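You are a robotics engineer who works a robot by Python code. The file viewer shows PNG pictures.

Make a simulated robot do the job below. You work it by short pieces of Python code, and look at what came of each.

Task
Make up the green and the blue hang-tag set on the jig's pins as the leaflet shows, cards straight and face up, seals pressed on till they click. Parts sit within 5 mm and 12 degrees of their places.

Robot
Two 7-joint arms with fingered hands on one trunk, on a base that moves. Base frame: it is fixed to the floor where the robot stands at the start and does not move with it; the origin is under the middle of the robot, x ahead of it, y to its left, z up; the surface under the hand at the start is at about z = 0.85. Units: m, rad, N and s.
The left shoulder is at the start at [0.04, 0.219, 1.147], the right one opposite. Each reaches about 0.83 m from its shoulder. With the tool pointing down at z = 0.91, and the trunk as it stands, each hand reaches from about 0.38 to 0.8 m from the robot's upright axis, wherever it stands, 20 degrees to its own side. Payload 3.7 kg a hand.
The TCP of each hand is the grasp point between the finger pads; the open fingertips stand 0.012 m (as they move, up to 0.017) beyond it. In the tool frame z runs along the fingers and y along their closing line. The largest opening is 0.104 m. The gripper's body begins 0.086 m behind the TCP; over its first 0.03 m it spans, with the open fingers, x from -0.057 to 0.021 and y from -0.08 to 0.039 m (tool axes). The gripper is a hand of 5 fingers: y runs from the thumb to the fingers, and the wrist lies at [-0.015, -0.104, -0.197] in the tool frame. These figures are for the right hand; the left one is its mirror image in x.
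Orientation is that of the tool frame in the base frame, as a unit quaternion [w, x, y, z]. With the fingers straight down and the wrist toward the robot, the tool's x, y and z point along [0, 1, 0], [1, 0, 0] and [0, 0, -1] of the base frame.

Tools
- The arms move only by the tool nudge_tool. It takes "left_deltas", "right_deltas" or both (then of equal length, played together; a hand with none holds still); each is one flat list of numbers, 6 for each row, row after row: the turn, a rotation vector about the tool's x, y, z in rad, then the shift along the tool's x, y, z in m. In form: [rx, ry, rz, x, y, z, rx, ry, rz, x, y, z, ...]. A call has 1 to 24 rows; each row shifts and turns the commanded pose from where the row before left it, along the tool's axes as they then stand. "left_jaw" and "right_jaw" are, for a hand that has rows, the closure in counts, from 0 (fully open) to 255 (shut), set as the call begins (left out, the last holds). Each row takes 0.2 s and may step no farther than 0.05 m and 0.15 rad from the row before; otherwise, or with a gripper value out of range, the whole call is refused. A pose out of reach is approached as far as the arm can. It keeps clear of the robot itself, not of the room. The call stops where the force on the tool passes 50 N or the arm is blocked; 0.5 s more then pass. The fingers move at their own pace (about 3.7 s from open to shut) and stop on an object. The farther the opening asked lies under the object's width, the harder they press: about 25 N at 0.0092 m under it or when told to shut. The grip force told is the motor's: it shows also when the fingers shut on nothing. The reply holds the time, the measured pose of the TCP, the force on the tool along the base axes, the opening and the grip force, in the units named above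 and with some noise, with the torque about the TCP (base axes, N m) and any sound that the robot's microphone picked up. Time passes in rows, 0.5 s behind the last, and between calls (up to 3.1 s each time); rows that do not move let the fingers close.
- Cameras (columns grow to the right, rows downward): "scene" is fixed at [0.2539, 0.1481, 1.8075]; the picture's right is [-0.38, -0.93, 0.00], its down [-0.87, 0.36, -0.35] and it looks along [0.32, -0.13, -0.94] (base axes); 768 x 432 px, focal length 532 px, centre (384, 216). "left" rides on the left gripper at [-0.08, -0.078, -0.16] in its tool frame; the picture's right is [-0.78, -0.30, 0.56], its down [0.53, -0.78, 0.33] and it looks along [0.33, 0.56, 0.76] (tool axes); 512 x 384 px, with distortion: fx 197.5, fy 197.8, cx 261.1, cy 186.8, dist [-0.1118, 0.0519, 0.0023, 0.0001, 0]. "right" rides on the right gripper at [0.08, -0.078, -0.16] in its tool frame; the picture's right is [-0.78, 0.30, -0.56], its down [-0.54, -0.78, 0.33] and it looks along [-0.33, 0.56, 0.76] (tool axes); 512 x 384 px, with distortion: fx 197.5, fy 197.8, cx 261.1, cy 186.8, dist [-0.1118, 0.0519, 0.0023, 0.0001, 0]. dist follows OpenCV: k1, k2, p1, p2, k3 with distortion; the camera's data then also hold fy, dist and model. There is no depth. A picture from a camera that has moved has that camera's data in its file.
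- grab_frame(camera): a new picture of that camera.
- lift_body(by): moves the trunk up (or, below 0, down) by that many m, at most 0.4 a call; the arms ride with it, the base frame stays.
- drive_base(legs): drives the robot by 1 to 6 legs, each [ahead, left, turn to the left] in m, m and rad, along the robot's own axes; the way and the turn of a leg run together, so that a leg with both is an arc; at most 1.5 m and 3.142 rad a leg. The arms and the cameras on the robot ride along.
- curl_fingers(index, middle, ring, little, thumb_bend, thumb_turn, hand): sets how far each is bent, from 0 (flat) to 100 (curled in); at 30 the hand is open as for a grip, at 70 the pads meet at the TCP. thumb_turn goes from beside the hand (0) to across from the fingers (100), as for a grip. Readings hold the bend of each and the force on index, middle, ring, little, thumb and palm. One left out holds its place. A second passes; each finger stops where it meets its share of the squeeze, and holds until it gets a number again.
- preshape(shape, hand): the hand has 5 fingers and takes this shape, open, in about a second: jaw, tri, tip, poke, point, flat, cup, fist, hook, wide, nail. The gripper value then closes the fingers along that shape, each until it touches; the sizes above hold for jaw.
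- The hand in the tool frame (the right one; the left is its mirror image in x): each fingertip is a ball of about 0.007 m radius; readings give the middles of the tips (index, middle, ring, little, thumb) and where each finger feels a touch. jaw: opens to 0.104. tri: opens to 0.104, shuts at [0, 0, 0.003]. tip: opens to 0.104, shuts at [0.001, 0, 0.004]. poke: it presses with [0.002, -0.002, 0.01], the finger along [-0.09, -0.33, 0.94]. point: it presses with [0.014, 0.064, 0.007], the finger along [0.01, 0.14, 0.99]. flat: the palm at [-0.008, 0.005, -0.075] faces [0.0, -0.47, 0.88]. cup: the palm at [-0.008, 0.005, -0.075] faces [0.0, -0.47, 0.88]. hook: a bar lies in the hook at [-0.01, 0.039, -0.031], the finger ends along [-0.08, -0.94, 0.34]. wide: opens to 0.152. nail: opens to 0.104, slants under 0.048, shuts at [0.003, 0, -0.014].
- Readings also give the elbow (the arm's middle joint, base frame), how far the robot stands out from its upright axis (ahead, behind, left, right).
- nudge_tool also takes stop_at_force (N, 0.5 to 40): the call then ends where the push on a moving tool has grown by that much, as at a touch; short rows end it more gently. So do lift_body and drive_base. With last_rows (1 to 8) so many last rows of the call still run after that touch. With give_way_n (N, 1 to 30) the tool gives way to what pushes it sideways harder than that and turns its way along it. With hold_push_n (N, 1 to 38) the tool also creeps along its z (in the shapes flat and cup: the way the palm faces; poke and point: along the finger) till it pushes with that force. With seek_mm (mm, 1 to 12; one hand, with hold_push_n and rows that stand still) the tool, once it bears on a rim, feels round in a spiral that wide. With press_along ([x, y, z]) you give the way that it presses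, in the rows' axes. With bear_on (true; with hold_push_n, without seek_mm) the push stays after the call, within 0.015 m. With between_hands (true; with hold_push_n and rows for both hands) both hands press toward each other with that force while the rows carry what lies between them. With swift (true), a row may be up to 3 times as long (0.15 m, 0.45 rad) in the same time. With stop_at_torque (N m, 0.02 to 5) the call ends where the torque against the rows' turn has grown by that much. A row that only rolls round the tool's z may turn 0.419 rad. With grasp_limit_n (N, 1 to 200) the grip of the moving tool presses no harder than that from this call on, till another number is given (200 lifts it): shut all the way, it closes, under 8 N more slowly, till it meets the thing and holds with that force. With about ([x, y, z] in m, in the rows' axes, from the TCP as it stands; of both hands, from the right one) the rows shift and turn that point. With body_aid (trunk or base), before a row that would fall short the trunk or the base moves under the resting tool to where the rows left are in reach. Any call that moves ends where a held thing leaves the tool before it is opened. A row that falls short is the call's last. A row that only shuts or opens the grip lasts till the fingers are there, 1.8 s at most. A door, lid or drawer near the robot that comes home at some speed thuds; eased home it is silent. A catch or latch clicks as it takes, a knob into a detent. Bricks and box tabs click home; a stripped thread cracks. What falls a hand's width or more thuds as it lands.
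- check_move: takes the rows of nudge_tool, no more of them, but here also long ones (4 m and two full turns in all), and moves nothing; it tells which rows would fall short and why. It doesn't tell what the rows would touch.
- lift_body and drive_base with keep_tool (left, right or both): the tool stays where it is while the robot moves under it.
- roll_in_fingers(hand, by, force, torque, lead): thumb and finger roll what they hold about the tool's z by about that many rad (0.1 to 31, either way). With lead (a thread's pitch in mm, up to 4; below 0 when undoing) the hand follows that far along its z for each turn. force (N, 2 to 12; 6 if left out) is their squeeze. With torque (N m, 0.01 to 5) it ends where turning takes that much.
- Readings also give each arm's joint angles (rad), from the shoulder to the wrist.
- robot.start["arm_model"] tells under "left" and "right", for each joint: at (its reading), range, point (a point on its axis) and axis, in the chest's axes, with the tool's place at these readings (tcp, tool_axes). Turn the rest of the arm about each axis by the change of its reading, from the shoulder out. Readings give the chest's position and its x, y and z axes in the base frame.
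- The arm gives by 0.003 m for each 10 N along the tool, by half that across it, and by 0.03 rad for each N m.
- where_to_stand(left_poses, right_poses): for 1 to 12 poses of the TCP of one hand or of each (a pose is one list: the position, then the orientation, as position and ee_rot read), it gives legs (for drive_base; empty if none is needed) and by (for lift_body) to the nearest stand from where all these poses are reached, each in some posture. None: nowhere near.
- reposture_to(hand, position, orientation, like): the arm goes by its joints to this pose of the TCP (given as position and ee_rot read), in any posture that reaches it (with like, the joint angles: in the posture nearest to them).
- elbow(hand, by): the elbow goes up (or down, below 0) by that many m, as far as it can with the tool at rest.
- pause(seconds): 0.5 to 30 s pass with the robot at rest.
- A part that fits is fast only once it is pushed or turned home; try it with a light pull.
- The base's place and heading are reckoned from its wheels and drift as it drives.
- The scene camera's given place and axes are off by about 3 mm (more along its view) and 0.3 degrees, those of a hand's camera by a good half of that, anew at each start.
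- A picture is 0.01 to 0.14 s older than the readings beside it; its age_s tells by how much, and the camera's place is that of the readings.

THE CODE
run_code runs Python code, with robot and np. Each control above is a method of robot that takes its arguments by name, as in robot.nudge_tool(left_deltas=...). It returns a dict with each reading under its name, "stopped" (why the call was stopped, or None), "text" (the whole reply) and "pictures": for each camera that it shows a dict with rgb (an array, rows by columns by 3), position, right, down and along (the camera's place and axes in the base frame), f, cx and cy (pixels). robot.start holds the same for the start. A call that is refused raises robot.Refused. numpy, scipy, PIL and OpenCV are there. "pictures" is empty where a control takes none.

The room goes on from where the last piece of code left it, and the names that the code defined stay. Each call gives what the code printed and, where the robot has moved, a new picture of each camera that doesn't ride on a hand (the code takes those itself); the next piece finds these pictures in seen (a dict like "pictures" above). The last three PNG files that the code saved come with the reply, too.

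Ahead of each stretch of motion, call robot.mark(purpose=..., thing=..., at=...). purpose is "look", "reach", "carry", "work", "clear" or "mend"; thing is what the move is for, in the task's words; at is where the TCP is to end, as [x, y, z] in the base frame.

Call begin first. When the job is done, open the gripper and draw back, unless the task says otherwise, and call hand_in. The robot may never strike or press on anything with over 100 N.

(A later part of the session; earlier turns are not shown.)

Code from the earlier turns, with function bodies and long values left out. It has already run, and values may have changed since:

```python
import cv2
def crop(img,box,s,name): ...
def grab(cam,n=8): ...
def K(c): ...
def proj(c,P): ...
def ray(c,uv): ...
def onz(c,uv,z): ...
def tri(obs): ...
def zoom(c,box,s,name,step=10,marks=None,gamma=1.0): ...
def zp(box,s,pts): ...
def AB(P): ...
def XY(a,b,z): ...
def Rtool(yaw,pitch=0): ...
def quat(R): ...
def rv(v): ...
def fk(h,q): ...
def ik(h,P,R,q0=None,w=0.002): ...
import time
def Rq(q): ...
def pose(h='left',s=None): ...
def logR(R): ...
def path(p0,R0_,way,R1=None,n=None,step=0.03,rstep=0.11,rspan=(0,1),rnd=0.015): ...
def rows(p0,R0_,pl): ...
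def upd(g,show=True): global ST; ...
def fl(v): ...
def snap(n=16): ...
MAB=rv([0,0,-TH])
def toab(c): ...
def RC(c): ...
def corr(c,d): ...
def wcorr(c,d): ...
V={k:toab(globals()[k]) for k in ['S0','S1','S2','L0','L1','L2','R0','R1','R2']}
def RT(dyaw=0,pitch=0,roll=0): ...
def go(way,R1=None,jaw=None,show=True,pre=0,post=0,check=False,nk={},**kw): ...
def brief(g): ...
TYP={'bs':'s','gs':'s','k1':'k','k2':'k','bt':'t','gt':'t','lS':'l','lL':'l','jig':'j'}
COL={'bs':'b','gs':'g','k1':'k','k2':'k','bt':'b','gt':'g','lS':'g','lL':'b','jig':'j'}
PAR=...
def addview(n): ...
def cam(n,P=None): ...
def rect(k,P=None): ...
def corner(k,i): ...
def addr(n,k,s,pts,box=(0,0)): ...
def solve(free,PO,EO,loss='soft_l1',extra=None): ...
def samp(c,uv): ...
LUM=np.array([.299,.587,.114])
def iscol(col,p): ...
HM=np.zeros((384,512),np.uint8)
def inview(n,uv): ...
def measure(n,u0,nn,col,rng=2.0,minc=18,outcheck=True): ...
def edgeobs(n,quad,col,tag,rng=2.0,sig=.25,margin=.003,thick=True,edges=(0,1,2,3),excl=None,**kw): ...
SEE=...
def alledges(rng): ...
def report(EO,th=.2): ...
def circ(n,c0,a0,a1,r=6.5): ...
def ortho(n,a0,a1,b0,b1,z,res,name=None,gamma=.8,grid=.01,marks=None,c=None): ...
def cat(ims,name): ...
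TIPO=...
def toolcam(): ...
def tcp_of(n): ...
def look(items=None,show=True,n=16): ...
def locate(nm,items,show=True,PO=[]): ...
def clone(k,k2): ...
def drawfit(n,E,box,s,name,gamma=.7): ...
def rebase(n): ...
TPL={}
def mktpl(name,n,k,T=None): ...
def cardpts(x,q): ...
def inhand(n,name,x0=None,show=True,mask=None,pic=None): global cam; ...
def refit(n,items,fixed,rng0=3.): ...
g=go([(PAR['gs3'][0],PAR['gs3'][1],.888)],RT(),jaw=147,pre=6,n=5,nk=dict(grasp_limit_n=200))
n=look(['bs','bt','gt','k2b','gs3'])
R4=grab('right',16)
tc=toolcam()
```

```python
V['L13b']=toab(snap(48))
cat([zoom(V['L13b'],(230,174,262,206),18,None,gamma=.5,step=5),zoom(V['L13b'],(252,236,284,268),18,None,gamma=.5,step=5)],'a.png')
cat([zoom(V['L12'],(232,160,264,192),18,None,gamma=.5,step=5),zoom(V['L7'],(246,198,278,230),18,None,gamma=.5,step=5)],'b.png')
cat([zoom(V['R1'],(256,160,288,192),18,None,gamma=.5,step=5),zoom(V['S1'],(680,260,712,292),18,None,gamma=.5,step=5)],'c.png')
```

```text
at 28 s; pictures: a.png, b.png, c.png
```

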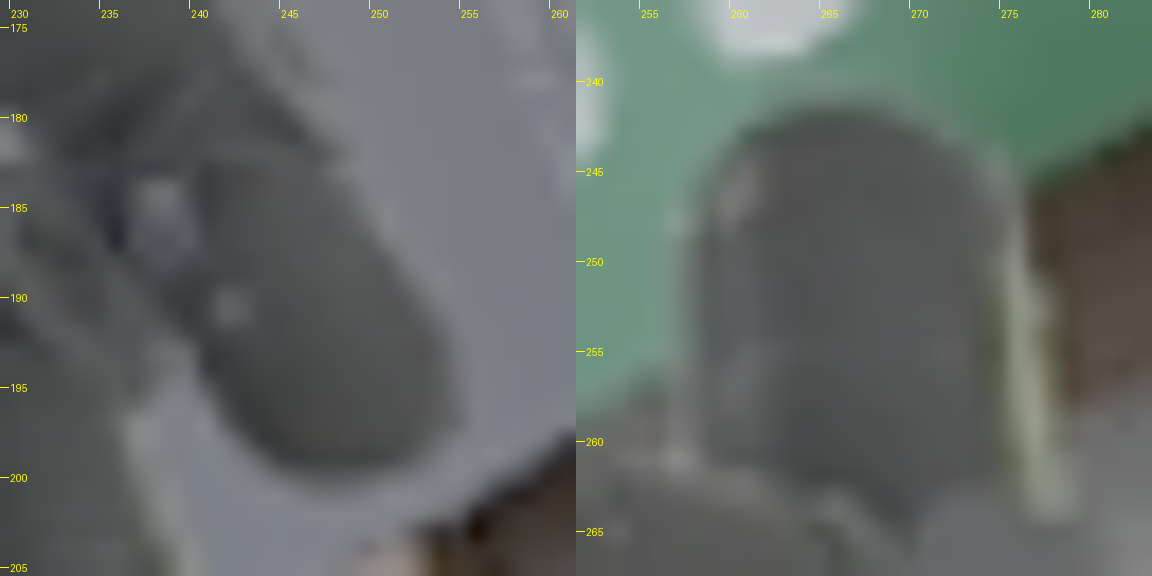

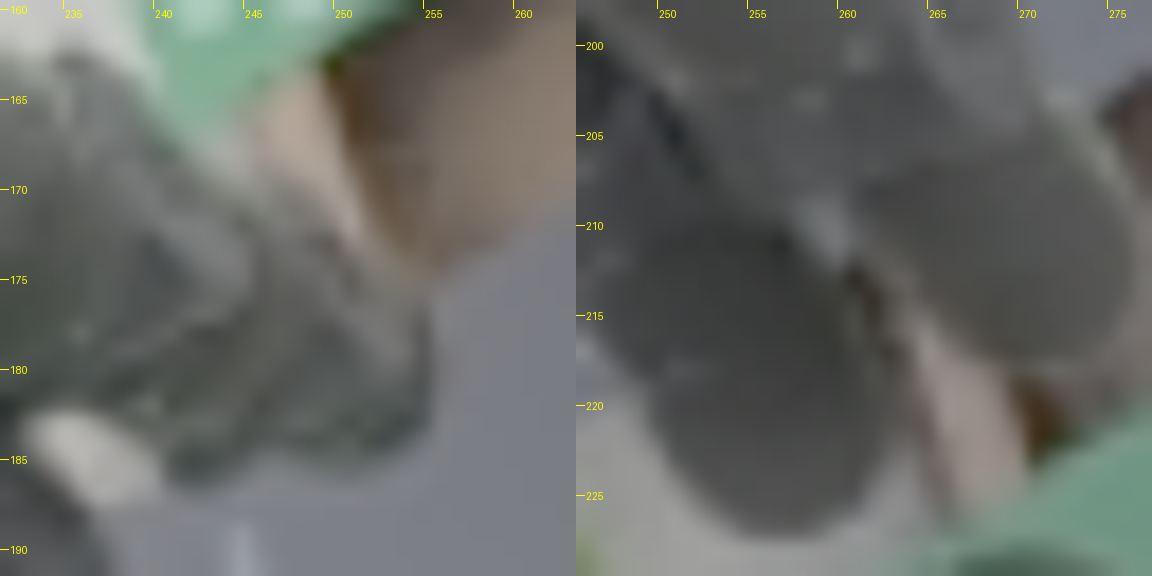

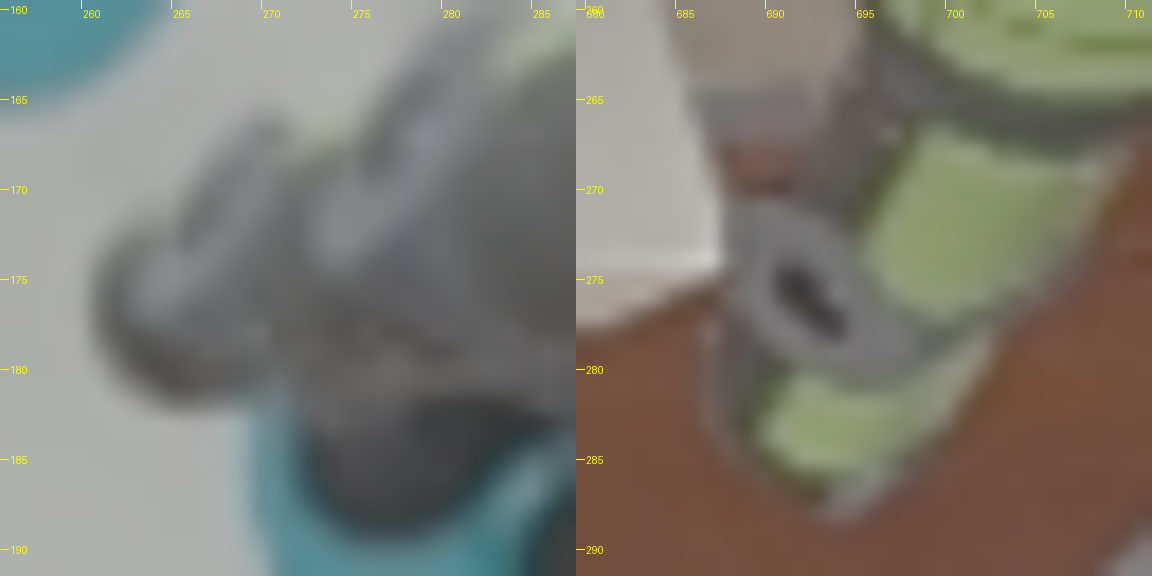

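```python
rebase('L13')
robot.mark(purpose='reach',thing='green size strip',at=fl(XY(.6535,.1133,.8542)))
g=go([(.6535,.1135,.876),(.6535,.1133,.8537)],RT(-.009),jaw=161,step=.005,nk=dict(stop_at_force=3))
n=look(['bs','bt','k2b','gs3'])
zoom(V[n],(205,140,355,310),7,'a.png',gamma=.6,marks=proj(toolcam(),g['left_fingertips']))
```

```text
t 31.2 stopped None ab [0.6555 0.1139 0.8529] err mm [ 2.   0.6 -0.8] rot [0.0023 0.0017 0.0016]
  F [0.3, 0.0, -0.8] w 0.0375 gf 0.0 ff [0.2, 0.1, 0.0, 0.1, 0.0, 0.1] q [1.487, -0.009, -1.777, 1.279, 1.175, -1.874, 2.501] chest [0.1595, -0.1246, 1.146]
  tips [[-0.0022, 0.0265, -0.0138], [0.0094, -0.0046, -0.0472], [-0.0016, -0.027, -0.0148]]
L14 e [ 0.28 -0.15 -0.9  -2.63  0.46 -1.14] rms 1.0 281 tcp [655.11 113.68 853.75] -cmd [1.61 0.38 0.05] rot [ 0.0034  0.0017 -0.0008]
at 31 s; pictures: scene, a.png
```

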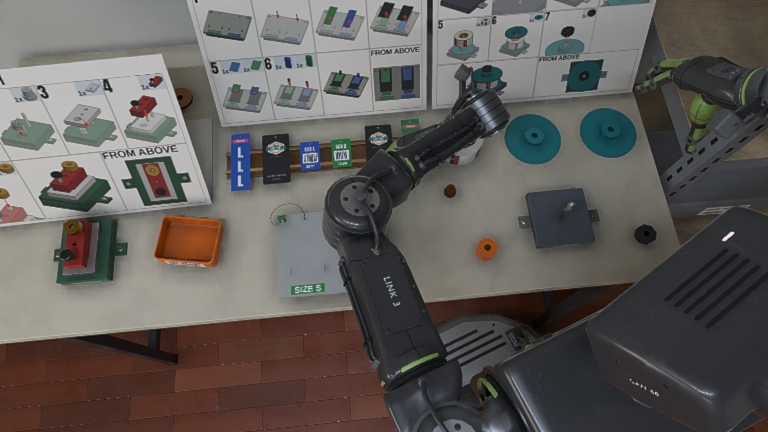

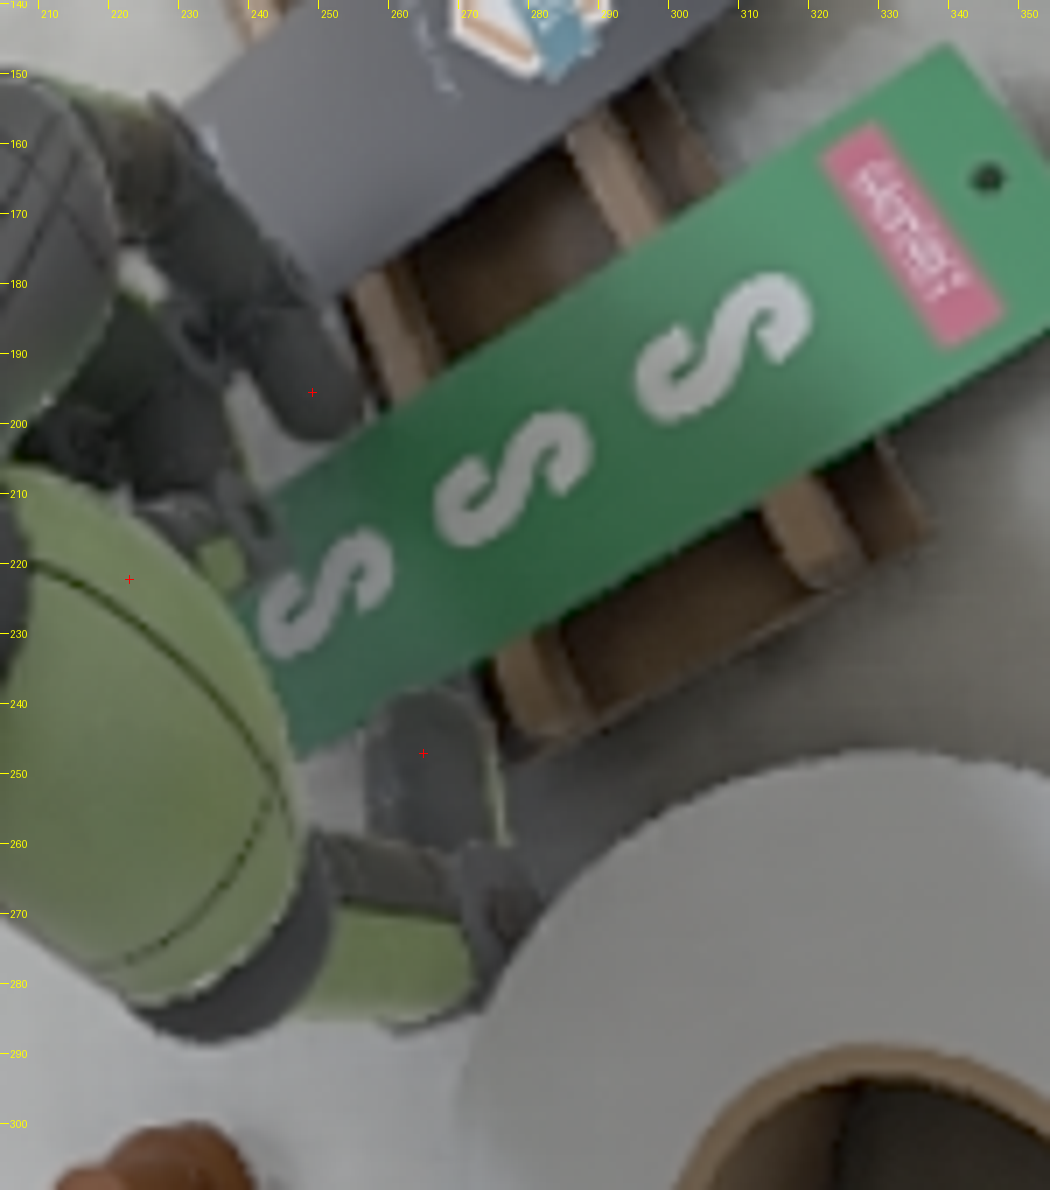

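```python
g=go([(.6530,.1133,.8555)],RT(-.009),n=1,post=4,jaw=255,nk=dict(grasp_limit_n=3))
n=look(['bs','bt','k2b'])
HM3=np.zeros((384,512),np.uint8)
cv2.fillPoly(HM3,[np.array([(0,236),(80,224),(150,170),(190,144),(230,150),(262,195),(262,212),(248,214),(247,224),(240,229),(246,243),(254,236),(258,228),(276,228),(288,262),(284,290),(230,293),(196,275),(160,330),(140,384),(0,384)])],1)
HM=np.maximum(HM,HM3)
x,hole=inhand(n,'gs',x0=[.0345,0,.0095,0,0,0],mask=HM3)
zoom(V[n],(215,130,375,290),7,'a.png',gamma=.6,marks=proj(toolcam(),g['left_fingertips']))
```

```text
t 32.4 stopped None ab [0.6541 0.1137 0.8555] err mm [1.1 0.4 0. ] rot [0.0023 0.0017 0.0016]
  F [0.3, 0.1, 0.1] w 0.0296 gf 2.8 ff [3.6, 0.0, 0.0, 0.0, 6.6, 0.2] q [1.491, -0.005, -1.773, 1.29, 1.176, -1.88, 2.505] chest [0.1595, -0.1247, 1.146]
  tips [[-0.0017, 0.0215, -0.0138], [0.0093, -0.0031, -0.0533], [-0.0016, -0.0238, -0.015]]
  >> left_mean force: [0.19, 0.02, 0.25]
  >> left_touch: [[0.0021, 0.0163, -0.0078], -, -, -, [-0.0021, -0.0194, -0.0082]]
  >> right_mean force: [-0.05, -0.05, 0.03]
L15 e [ 0.63  0.15 -0.78 -1.67 -0.43 -0.2 ] rms 0.87 198 tcp [653.88 113.83 855.99] -cmd [0.88 0.53 0.49] rot [ 0.0037 -0.0001 -0.0007]
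gs in hand mm [35.18 -0.57 11.74] roll,pitch(far down+),yaw deg [-0.2 -4.2  2.9] sd [0.03 0.07 0.12] [0.2 0.2 0.1] hole tool [-91.06   2.29 -15.85] px [343.7167 159.4883] photo rms 8.7 [23, 64, 52]
at 32 s; pictures: scene, a.png
```

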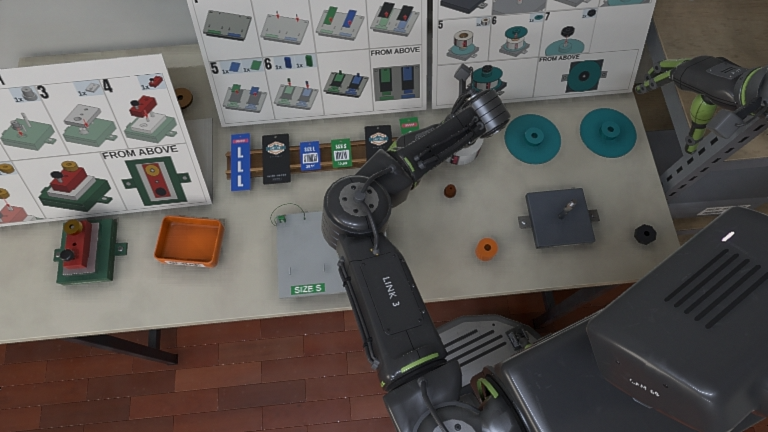

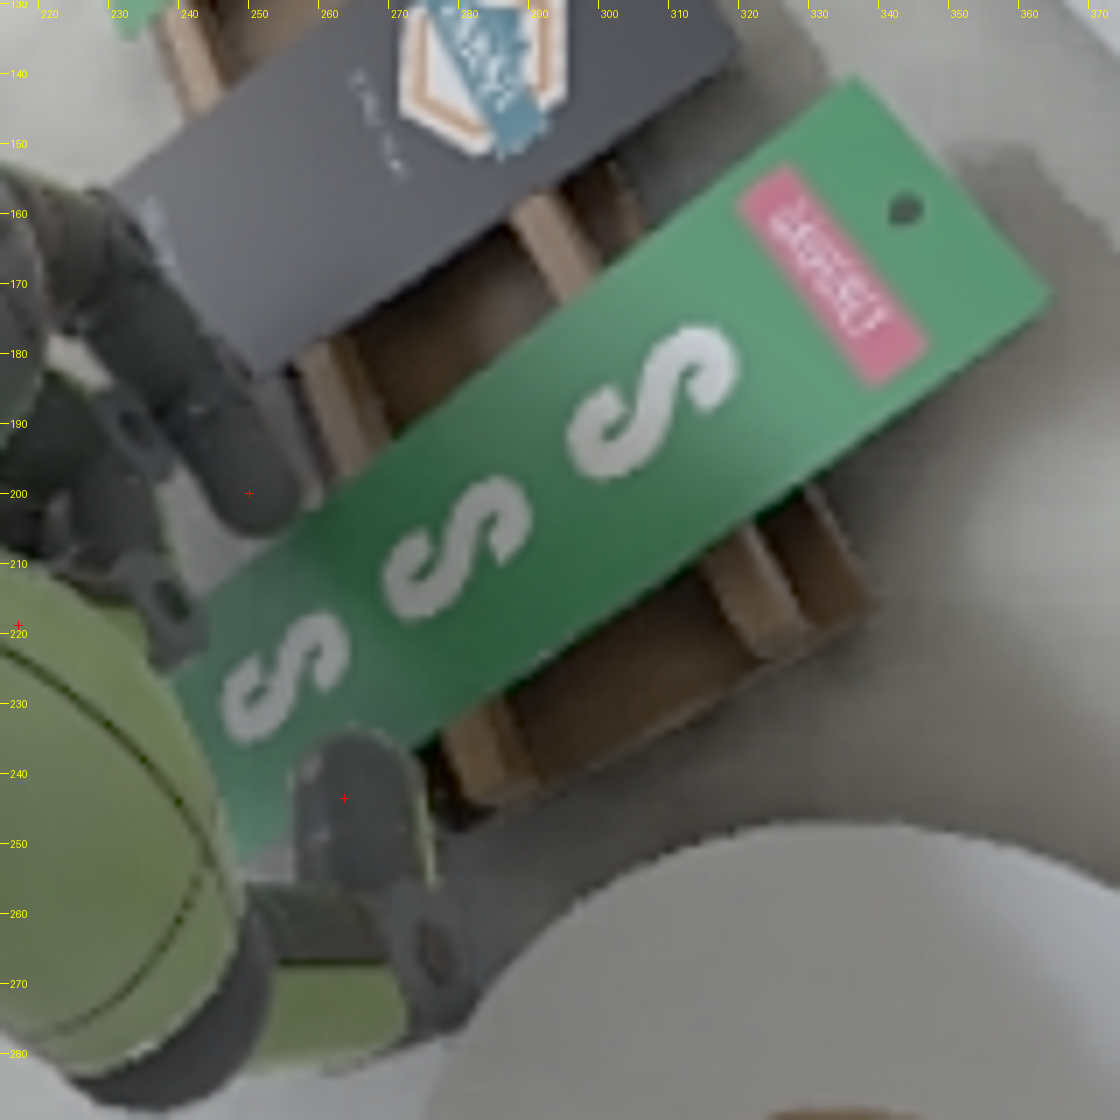

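```python
robot.mark(purpose='carry',thing='green size strip',at=fl(XY(.461,.331,.877)))
g=go([(.6530,.1145,.872)],RT(-.009),n=4)
n=look(['bs','bt','k2b'])
x,hole=inhand(n,'gs',x0=x,mask=HM3)
zoom(V[n],(215,130,375,290),7,'a.png',gamma=.6,marks=proj(toolcam(),[hole]))
```

```text
t 33.7 stopped None ab [0.6524 0.1152 0.8729] err mm [-0.6  0.7  0.9] rot [0.0023 0.0017 0.0016]
  F [0.7, 0.5, -0.5] w 0.0292 gf 2.7 ff [3.6, 0.1, 0.0, 0.0, 6.6, 0.0] q [1.541, -0.002, -1.792, 1.309, 1.23, -1.876, 2.512] chest [0.1596, -0.1239, 1.1482]
  tips [[-0.0016, 0.0218, -0.0129], [0.0093, -0.0031, -0.0533], [-0.0016, -0.0238, -0.015]]
  >> left_touch: [[0.0026, 0.0162, -0.0087], -, -, -, [-0.0031, -0.0197, -0.0084]]
L16 e [-0.11  0.24 -0.09 -2.66  0.17  1.53] rms 0.75 180 tcp [653.53 114.72 872.81] -cmd [0.53 0.22 0.81] rot [ 0.0024 -0.0007 -0.0003]
gs in hand mm [35.17 -0.32 11.36] roll,pitch(far down+),yaw deg [-0.1 -3.8  3.2] sd [0.03 0.07 0.12] [0.2 0.2 0.1] hole tool [-91.06   2.78 -15.11] px [343.5941 159.4729] photo rms 8.5 [23, 65, 53]
at 34 s; pictures: scene, a.png
```

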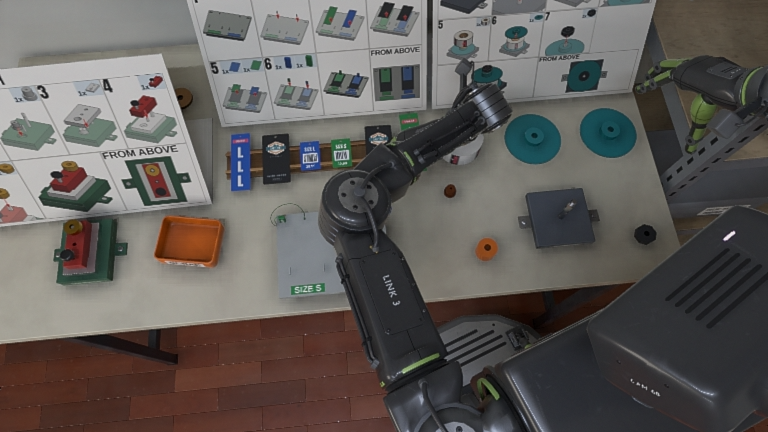

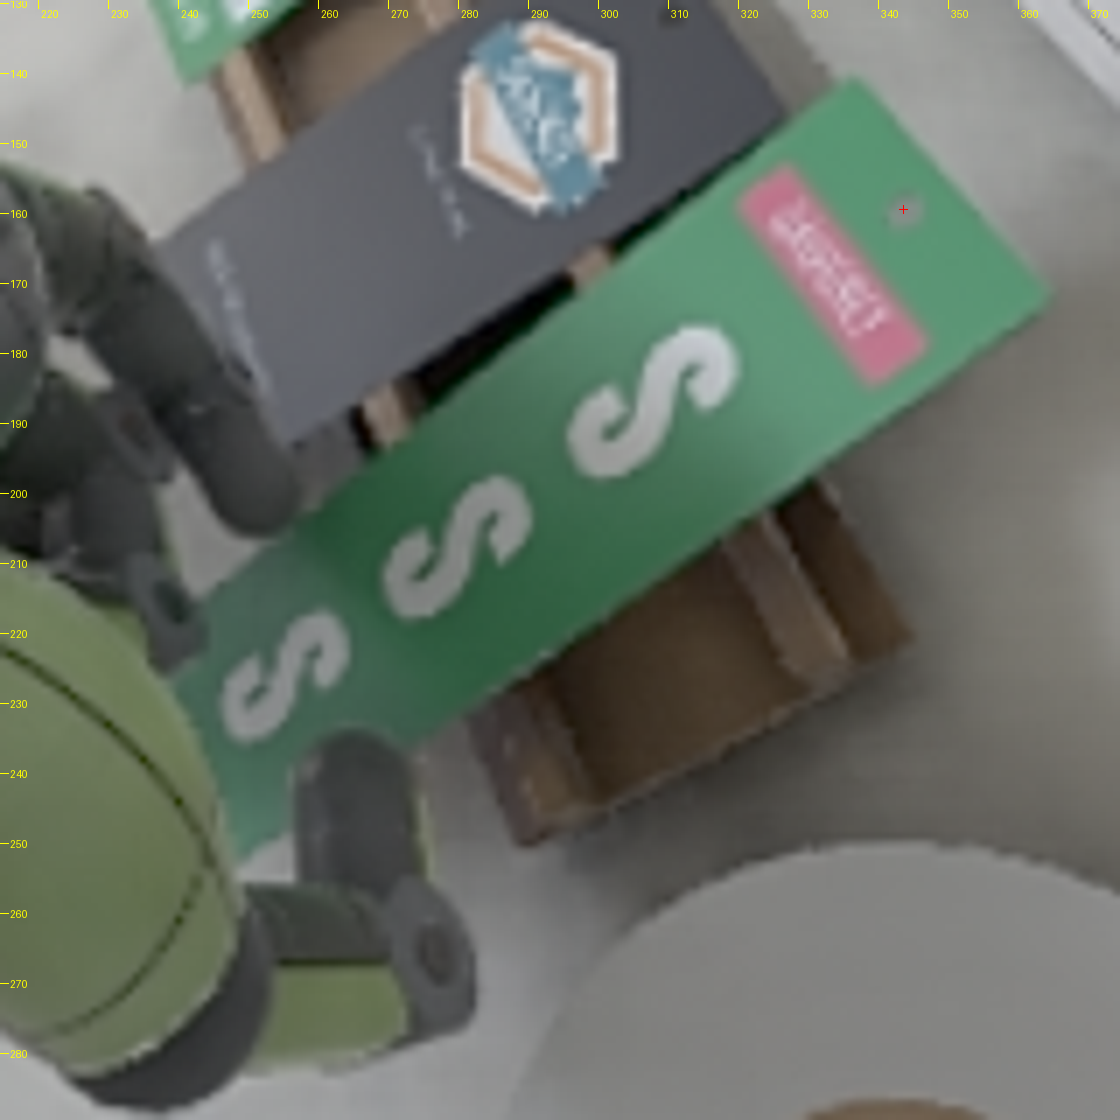

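```python
PIN={'g':np.array([.5515,.3324]),'b':np.array([.5514,.2368])}
def tcp_for(hole,H,R): return np.array(H)-MAB@R@hole
Rp=RT(np.radians(-3.2),np.radians(5.8))
t1=tcp_for(hole,[.5515,.3324-.028,.898],Rp); print(t1)
way=[(.652,.118,.91),(t1[0]+.025,t1[1]-.03,.91),t1]
print(go(way+[tcp_for(hole,[.5515,.3324,.883],Rp)],Rp,check=True,rnd=.03,step=.025))
g=go(way,Rp,rnd=.03,step=.025)
n=look()
x,hole=inhand(n,'gs',x0=x,mask=HM3)
zoom(V[n],(0,0,512,384),2.5,'a.png',step=50)
zoom(V[n],(295,105,385,195),12,'b.png',gamma=.7,marks=proj(cam(n),[[*PIN['g'],PAR['zj'][0]],[*PIN['g'],PAR['zj'][0]+.0105]]))
```

```text
[0.4594 0.3068 0.8922]
every row is in reach
left fingertips at the last pose, as now bent (base frame): [[0.549, 0.206, 0.889], [0.534, 0.185, 0.93], [0.518, 0.188, 0.939], [0.508, 0.191, 0.946], [0.533, 0.163, 0.891]]
t 37.6 stopped None ab [0.4593 0.3074 0.8922] err mm [-0.1  0.6  0. ] rot [ 0.0014 -0.0019 -0.0001]
  F [0.5, -0.3, -0.2] w 0.0292 gf 3.1 ff [3.6, 0.1, 0.0, 0.0, 7.3, 0.0] q [1.883, 0.759, -2.15, 2.185, 1.269, -1.737, 2.538] chest [0.1597, -0.123, 1.146]
  tips [[-0.0016, 0.0218, -0.0129], [0.0093, -0.0031, -0.0533], [-0.0015, -0.023, -0.0143]]
  >> left_touch: [[0.0018, 0.0172, -0.008], -, -, -, [-0.003, -0.0185, -0.0082]]
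gs in hand mm [35.18 -0.36 11.5 ] roll,pitch(far down+),yaw deg [-1.2 -4.6  2.7] sd [0.03 0.07 0.12] [0.2 0.2 0.1] hole tool [-91.05   2.32 -15.94] px [343.652  159.4262] photo rms 8.0 [21, 56, 61]
at 38 s; pictures: scene, a.png, b.png
```

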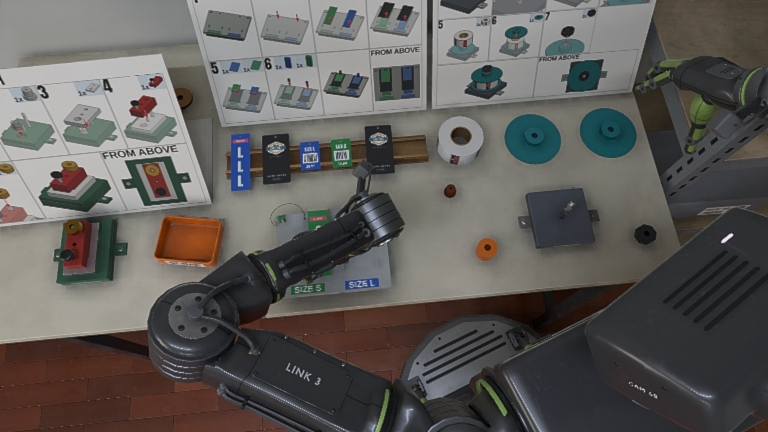

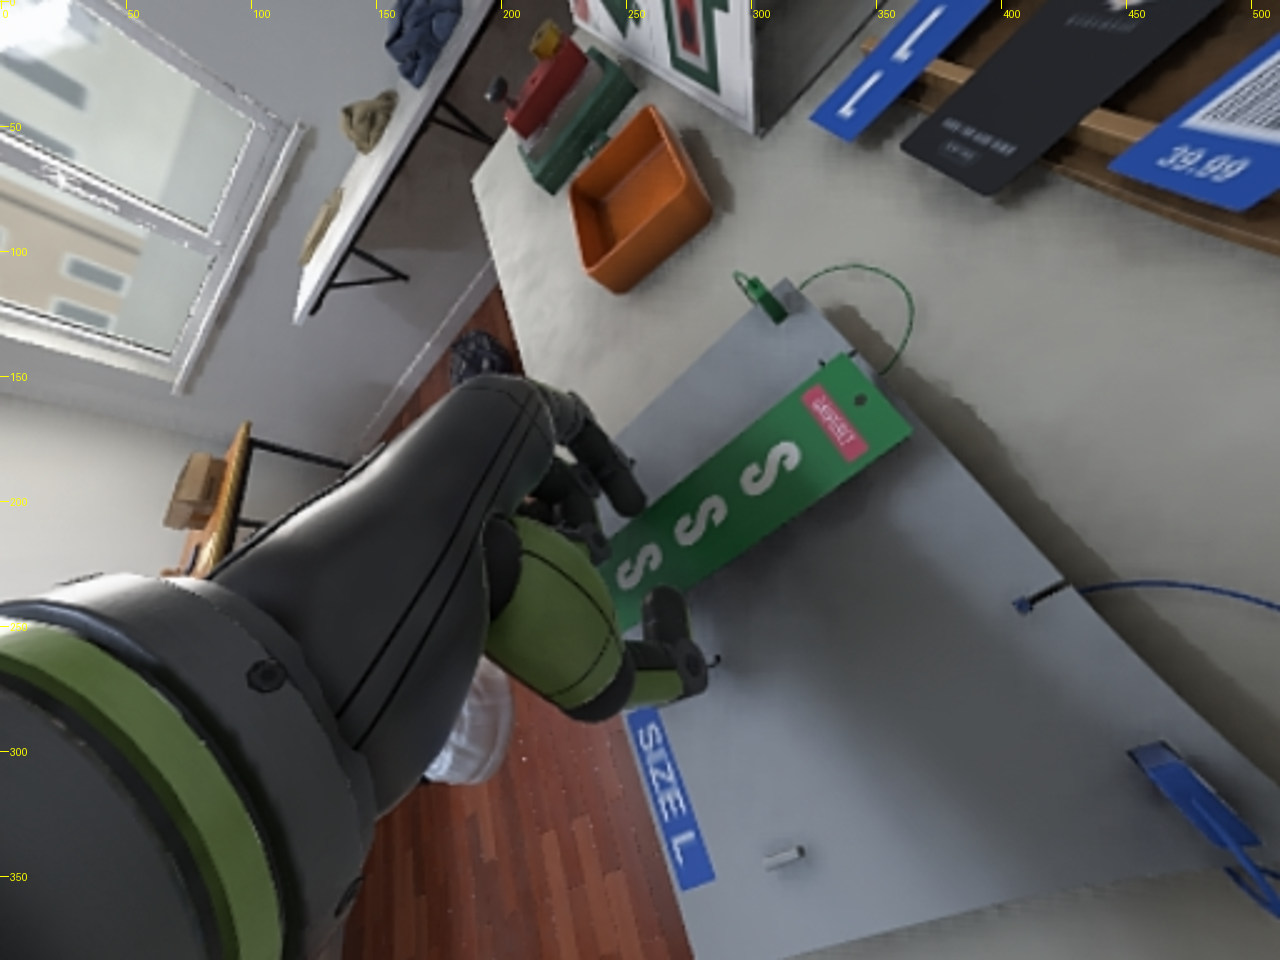

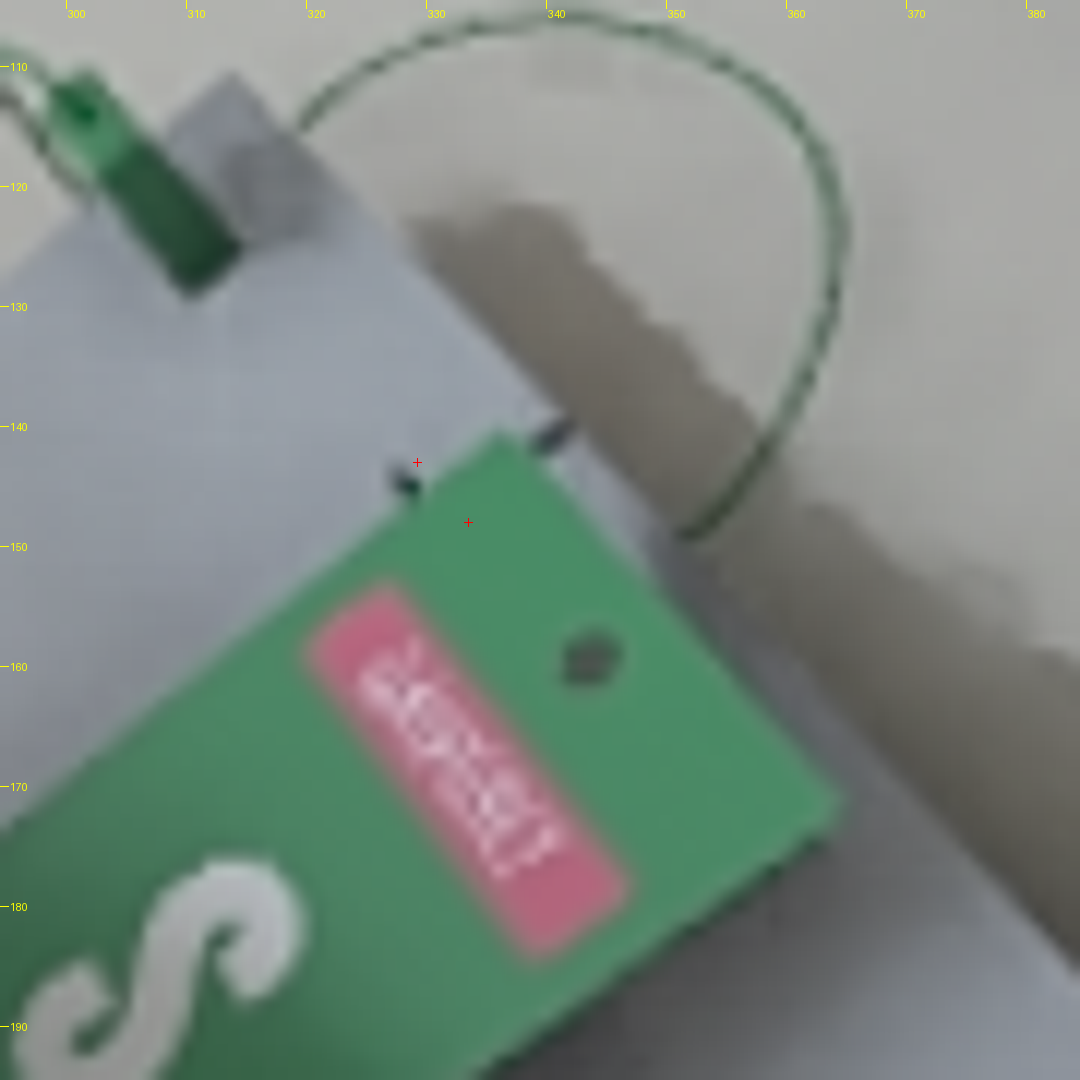

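```python
def iscol(col,p):
    r,g,b=p[...,0],p[...,1],p[...,2]
    if col=='b': return (b>r+45)&(b>g+25)
    if col=='g': return (g>r+22)&(g>b+10)
    if col=='k': return (p.max(-1)<90)&(b>=r-2)&(b-r<22)&(g<r+14)
    if col=='j': return (b>r+2)&(b<r+32)&(r>55)&(g<r+14)
PAR['pg']=PIN['g'].copy(); PAR['pb']=PIN['b'].copy(); PAR['ph']=np.array([.0105])
def pin(k,h=0,P=None):
    P=PAR if P is None else P
    return np.r_[P['p'+k],P['zj'][0]+h*P['ph'][0]]
def heldmask(n,x,name,pad=.003):
    T=TPL[name]; L=T['L']+2*pad; W=T['W']+2*pad
    q=np.array([[L,W,0],[L,0,0],[L,-W,0],[0,-W,0],[-L,-W,0],[-L,W,0],[0,W,0]])/2
    m=HM.copy(); cv2.fillPoly(m,[np.round(proj(toolcam(),cardpts(x,q))).astype(np.int32)],1); V[n]['HM']=m
def slotobs(n,k,t0=.004,t1=.0105,rng=2.):
    c=cam(n); t=np.arange(t0,t1,.001)
    def fn0(P,t): return pin(k,0,P)+t[:,None]*np.array([1,P['jig'][2],0])
    u0=proj(c,fn0(PAR,t)); ok=inview(n,u0)
    if ok.sum()<1: return []
    t=t[ok]; u0=u0[ok]; tg=proj(c,fn0(PAR,t+1e-4))-u0; nn=np.c_[tg[:,1],-tg[:,0]]; nn/=np.linalg.norm(nn,axis=1,keepdims=True)
    ts=np.arange(-rng-2.5,rng+2.51,.25); Y=samp(V[n],u0[:,None]+nn[:,None]*ts[None,:,None])@LUM
    bg=np.minimum(Y[:,:5].mean(1),Y[:,-5:].mean(1)); D=bg[:,None]-Y; pk=D.max(1); w=np.clip(D-.3*pk[:,None],0,None); ok=pk>12
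    if ok.sum()<1: return []
    off=(w*ts).sum(1)/(w.sum(1)+1e-9)
    return [(n,lambda P,t=t[ok]:fn0(P,t),(u0+nn*off[:,None])[ok],nn[ok],.25,('slot',k))]
def viewedges(n,items,rng):
    E=[]
    for k in items:
        if k in ('sg','sb'): E+=slotobs(n,k[1],rng=rng); continue
        ed=(0,1,2,3)
        if k=='jig':
            Q=rect(k); ed=[e for e in range(4) if ((Q[e]+Q[(e+1)%4])/2-Q.mean(0))@(cam(n)['position']-Q[e])<0]
        E+=edgeobs(n,lambda P,k=k:rect(k,P),COL[k],k,rng,sig=.35,thick=TYP[k] in 'skt',edges=ed,minc=12 if k=='jig' else 18)
    return E
def locate(nm,items,show=True,PO=[],rngs=(3.,1.)):
    for rng in rngs:
        E=viewedges(nm,items,rng); sd,s=solve(['e'+nm],PO,E)
    V[nm]['EO']=E
    p,R=tcp_of(nm)
    if show: print(nm,'e',np.round(PAR['e'+nm]*1e3,2),'rms',round(np.sqrt(np.mean(s.fun**2)),2),len(s.fun),'tcp',np.round(p*1e3,2),'-cmd',np.round((p-V[nm]['cmd'][0])*1e3,2),'rot',logR(V[nm]['cmd'][1].T@R))
heldmask('L17',x,'gs')
locate('L17',['bs','k1','bt','lL','jig','sb'])
report(V['L17']['EO'])
drawfit('L17',V['L17']['EO'],(230,0,512,384),3,'a.png')
zoom(V['L17'],(395,222,440,257),24,'b.png',step=5,gamma=.7,marks=proj(cam('L17'),[pin('b'),pin('b',1)]))
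zoom(V['L17'],(440,285,512,375),12,'c.png',step=5,gamma=.7)
```

```text
L17 e [ 1.02 -0.75 -0.2  -0.68 -3.08  0.33] rms 0.58 540 tcp [461.01 307.98 892.78] -cmd [1.64 1.22 0.62] rot [ 0.0036 -0.0047  0.0017]
   L17 ('bt', 1) 3 0.24 0.07
   L17 ('bt', 2) 13 0.39 0.16
   L17 ('lL', 1) 7 -0.63 0.07
   L17 ('jig', 1) 3 0.69 0.07
at 38 s; pictures: a.png, b.png, c.png
```

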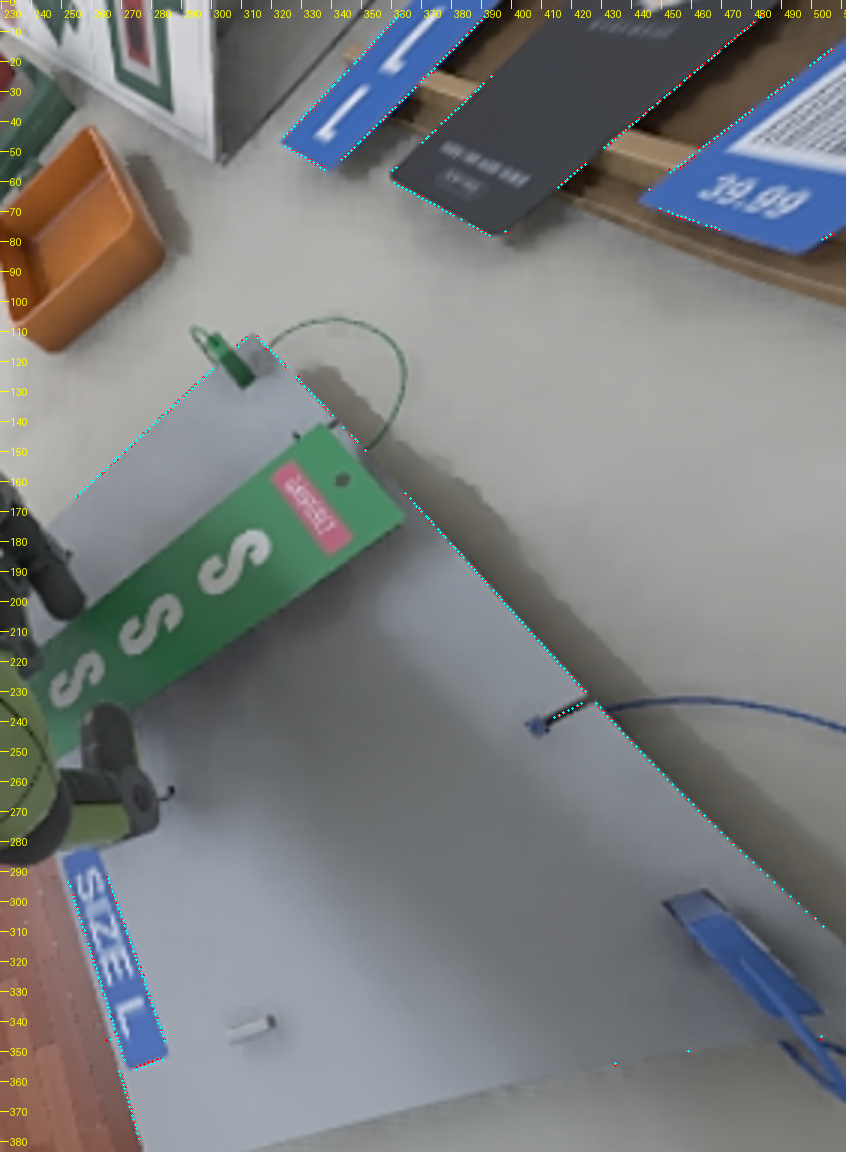

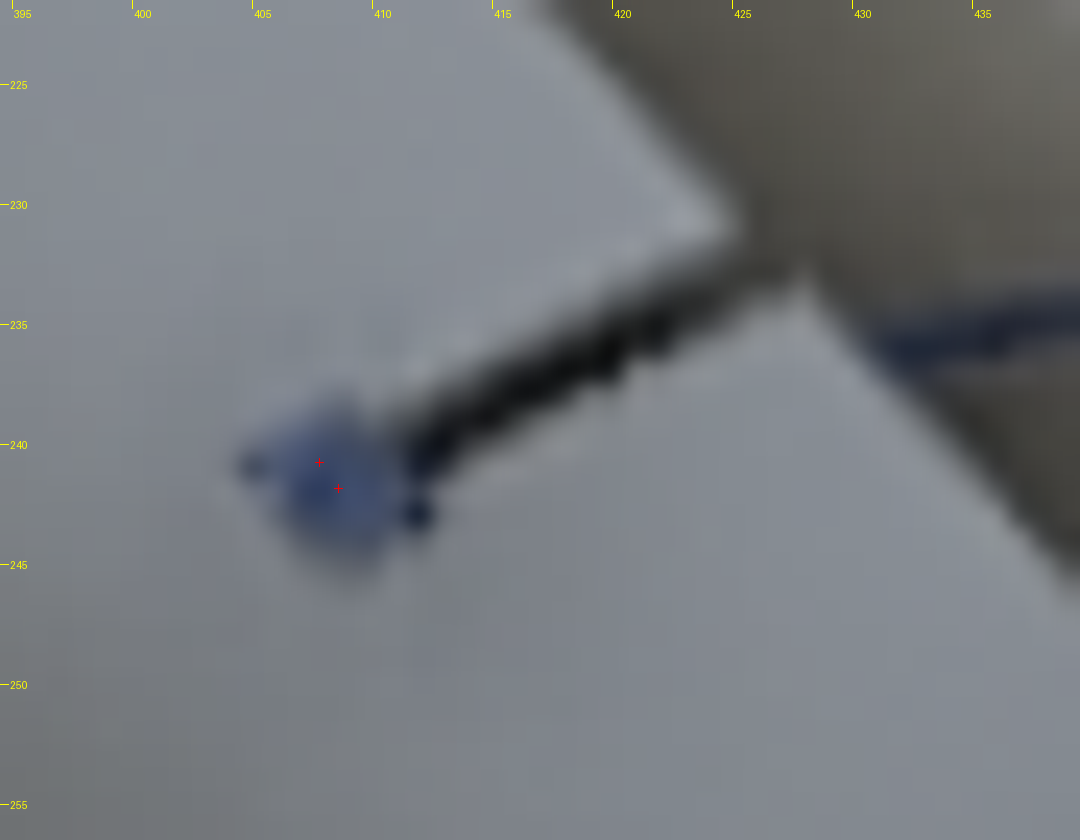

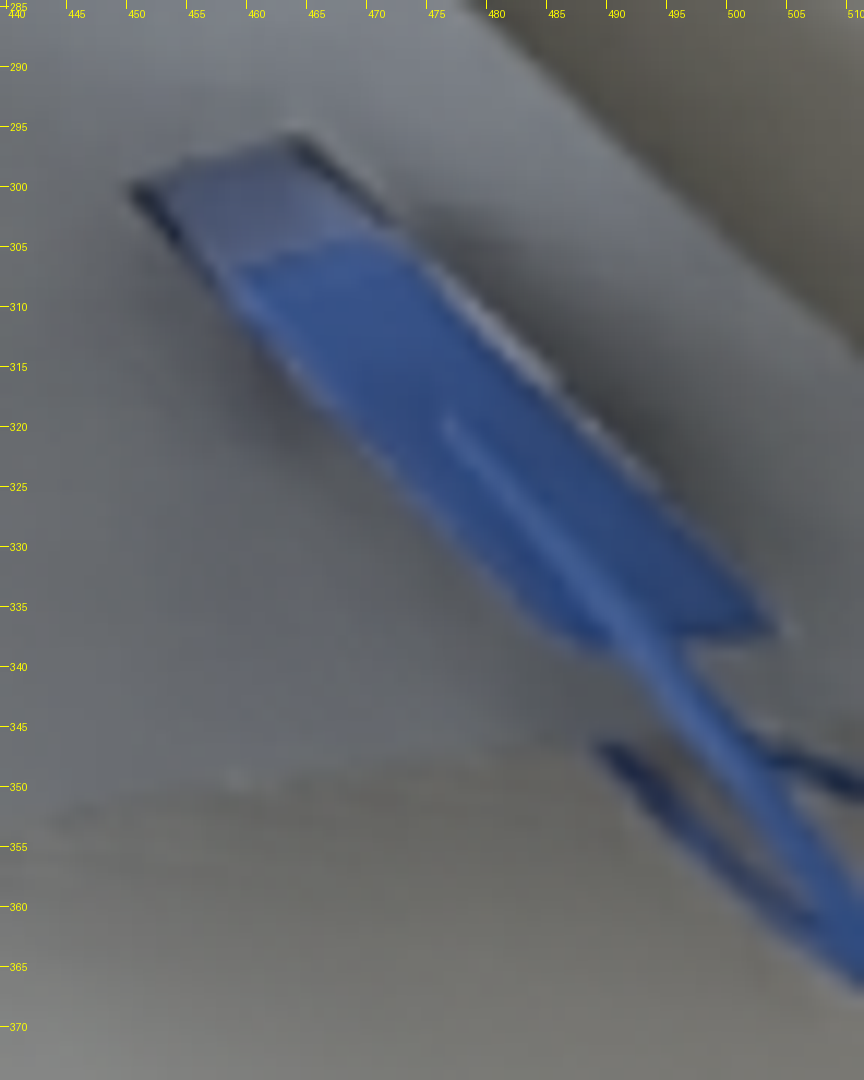

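```python
SEE.update({'L4':['bs','bt','gt','k2','gs'],'L7':['bs','bt','gt','k2b','gs2'],'L13':['bs','bt','gt','k2b','gs3'],'L14':['bs','bt','gt','k2b','gs3'],'L17':['bs','k1','bt','lL','jig','sb','sg']})
SEE['L1']+=['sg']; SEE['L2']+=['sg','sb']
PINO=[('L17',lambda P:pin('b',0,P),np.array([408.3,241.7]),.25),('L17',lambda P:pin('g',1,P),zp((295,105),12,(397,476)),.35),
('L1',lambda P:pin('g',0,P),np.array([425.9,177.5]),.5),('L2',lambda P:pin('g',0,P),np.array([290.06,217.4]),.4),('L2',lambda P:pin('b',0,P),zp((308,268),14,(150,214)),.5),
('L1',lambda P:pin('g',1,P),np.array([427.9,174.1]),.6),('L2',lambda P:pin('g',1,P),np.array([286.6,215.9]),.5),('R0',lambda P:pin('g',1,P),zp((0,0),5,(364,352)),.6)]
def sym(P):
    Rj=rv([0,0,P['jig'][2]])[:2,:2]; g=Rj.T@(P['pg']-P['jig'][:2]); b=Rj.T@(P['pb']-P['jig'][:2])
    return np.array([(g[0]-b[0])/1e-4,(g[1]+b[1])/3e-4,(P['lS'][2]-P['jig'][2])/1e-3,(P['lL'][2]-P['jig'][2])/1e-3])
t0=time.time()
EO=sum([viewedges(n,SEE[n],1.) for n in SEE],[])
free=['zc','zj','ds','dk','dt','dl','dj','drift','th','bs','k1','bt','gt','k2','gs','k2b','gs2','gs3','lS','lL','jig','mS','mL','mR','ct','pg','pb','ph']+['e'+n for n in SEE if n[0]!='S']
sd,s=solve(free,TIPO+PINO,EO,extra=sym)
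print(time.time()-t0,np.sqrt(np.mean(s.fun**2)),len(s.fun))
for k in sd: print(k,np.round(PAR[k]*1e3,2),np.round(sd[k]*1e3,2))
for n,fn,uv,_ in PINO: print(n,proj(cam(n),fn(PAR))[0]-uv)
mktpl('gs','L13','gs3')
for n in ('L14','L15','L16','L17'):
    xx,hole=inhand(n,'gs',x0=x if n!='L14' else [.0343,0,.0118,0,0,0],mask=HM3); p,R=tcp_of(n); print('   hole world',np.round((p+R@hole)*1e3,2))
x=xx
ortho('L17',.435,.48,.19,.28,PAR['zj'][0],.0001,'a.png',grid=.005)
cat([ortho(n,.435,.48,.19,.225,PAR['zj'][0],.0001,None,grid=.005) for n in ('L1','L2','R0')],'b.png')
```

```text
19.255946397781372 0.6042654267186222 4507
zc [864.9] [0.98]
zj [879.63] [0.97]
ds [123.6   37.22] [0.2  0.07]
dk [107.66  53.99] [0.16 0.09]
dt [61.45 38.25] [0.12 0.08]
dl [15.91 60.02] [0.05 0.14]
dj [156.01 200.34] [0.25 0.3 ]
drift [-1.16 -0.1  -2.7 ] [0.67 0.69 1.13]
th [0.34] [0.07]
bs [688.97 455.15  -1.6 ] [0.66 0.69 1.85]
k1 [688.89 385.18   2.14] [0.61 0.63 1.93]
bt [688.79 318.11   1.8 ] [0.57 0.58 2.62]
gt [688.94 255.94  -0.35] [0.54 0.55 2.56]
k2 [689.03 178.78 -14.55] [0.53 0.53 1.78]
gs [688.78 114.06  -0.37] [0.54 0.53 1.82]
k2b [689.39 180.37 -28.16] [0.53 0.54 3.03]
gs2 [688.3  112.77  10.77] [0.57 0.54 3.17]
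gs3 [689.17 113.33  -8.69] [0.54 0.53 2.07]
lS [417.78 333.42  -1.01] [0.66 0.66 1.76]
lL [417.7  237.08  -0.76] [0.63 0.62 1.68]
jig [484.93 285.15  -1.06] [0.61 0.59 1.49]
mS [-1.61  1.23 -2.39  1.75  0.31 -2.01] [1.29 1.52 1.36 1.46 1.28 1.51]
mL [ 0.93  1.22  1.19  0.35 -4.56  0.21] [0.56 0.53 0.85 0.98 0.82 1.17]
mR [4.15 0.66 2.87 0.37 1.71 3.48] [1.01 0.79 0.93 1.34 1.36 1.48]
ct [-0.43 -0.13 -0.11] [0.48 0.47 0.57]
pg [550.83 333.27] [0.61 0.6 ]
pb [550.72 237.05] [0.58 0.55]
ph [9.74] [0.47]
eL0 [-0.13  0.24 -0.52  2.03 -0.35 -1.28] [0.42 0.44 0.39 0.93 0.98 0.98]
eR0 [ 0.06 -0.17  0.67  1.11 -0.42  0.33] [0.44 0.4  0.41 1.01 1.07 1.03]
eL1 [ 0.27  0.03  0.26  0.65 -1.12 -1.05] [0.38 0.4  0.33 0.92 1.15 0.9 ]
eR1 [ 0.1  -0.01 -0.42 -1.61 -0.48  0.17] [0.46 0.42 0.42 1.02 1.1  1.07]
eL2 [-0.03  0.51  0.08  0.51  0.02 -0.57] [0.33 0.31 0.25 0.79 0.99 0.75]
eR2 [ 0.1   0.22 -0.17  0.55  1.14 -0.02] [0.46 0.44 0.46 1.12 1.15 1.12]
eL3 [-0.45  0.1   0.43 -0.63  1.5   1.16] [0.32 0.29 0.3  0.88 1.02 1.01]
eL4 [-0.33  0.4  -0.33  0.31  0.42  0.52] [0.31 0.28 0.29 0.89 1.02 1.03]
eL7 [ 0.72 -0.73  0.64 -0.65 -1.54  1.48] [0.33 0.29 0.35 0.92 1.04 1.1 ]
eL13 [-0.72 -0.3  -0.33 -0.91  0.51  1.34] [0.31 0.28 0.31 0.91 1.04 1.03]
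eL14 [ 0.11  0.06 -0.67 -1.72  0.44 -1.66] [0.29 0.26 0.28 0.83 1.03 1.  ]
eL17 [ 0.85 -0.34  0.26  0.12 -1.   -0.09] [0.3  0.33 0.31 0.75 0.97 0.72]
L17 [0.1875 0.2549]
L17 [-0.0626  0.0231]
L1 [ 0.1853 -0.1651]
L2 [-0.2959 -0.0864]
L2 [0.0498 0.0625]
L1 [-0.7694 -0.0703]
L2 [ 0.2269 -0.0125]
R0 [-0.1308 -0.1389]
gs in hand mm [34.22 -0.33 11.73] roll,pitch(far down+),yaw deg [-0.2  0.4  0.1] sd [0.02 0.1  0.18] [0.2 0.3 0.1] hole tool [-90.42  -0.2  -11.34] px [345.9102 164.9171] photo rms 6.2 [21, 59, 51]
   hole world [745.31 112.85 864.74]
gs in hand mm [35.31 -0.1  10.82] roll,pitch(far down+),yaw deg [ 0.3 -4.9  2.7] sd [0.03 0.09 0.17] [0.2 0.3 0.1] hole tool [-91.24   2.51 -15.58] px [343.789  159.4732] photo rms 7.5 [23, 65, 55]
   hole world [745.31 115.81 871.6 ]
gs in hand mm [35.28  0.2  10.32] roll,pitch(far down+),yaw deg [ 0.5 -4.6  2.9] sd [0.02 0.09 0.17] [0.2 0.3 0.2] hole tool [-91.23   2.99 -14.86] px [343.6569 159.4616] photo rms 7.2 [23, 66, 53]
   hole world [744.95 117.12 887.75]
gs in hand mm [35.31  0.06 10.77] roll,pitch(far down+),yaw deg [-0.9 -5.   2.5] sd [0.03 0.09 0.16] [0.2 0.3 0.2] hole tool [-91.24   2.52 -15.66] px [343.7527 159.4199] photo rms 6.3 [21, 52, 61]
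   hole world [552.62 305.51 899.28]
at 38 s; pictures: a.png, b.png
```

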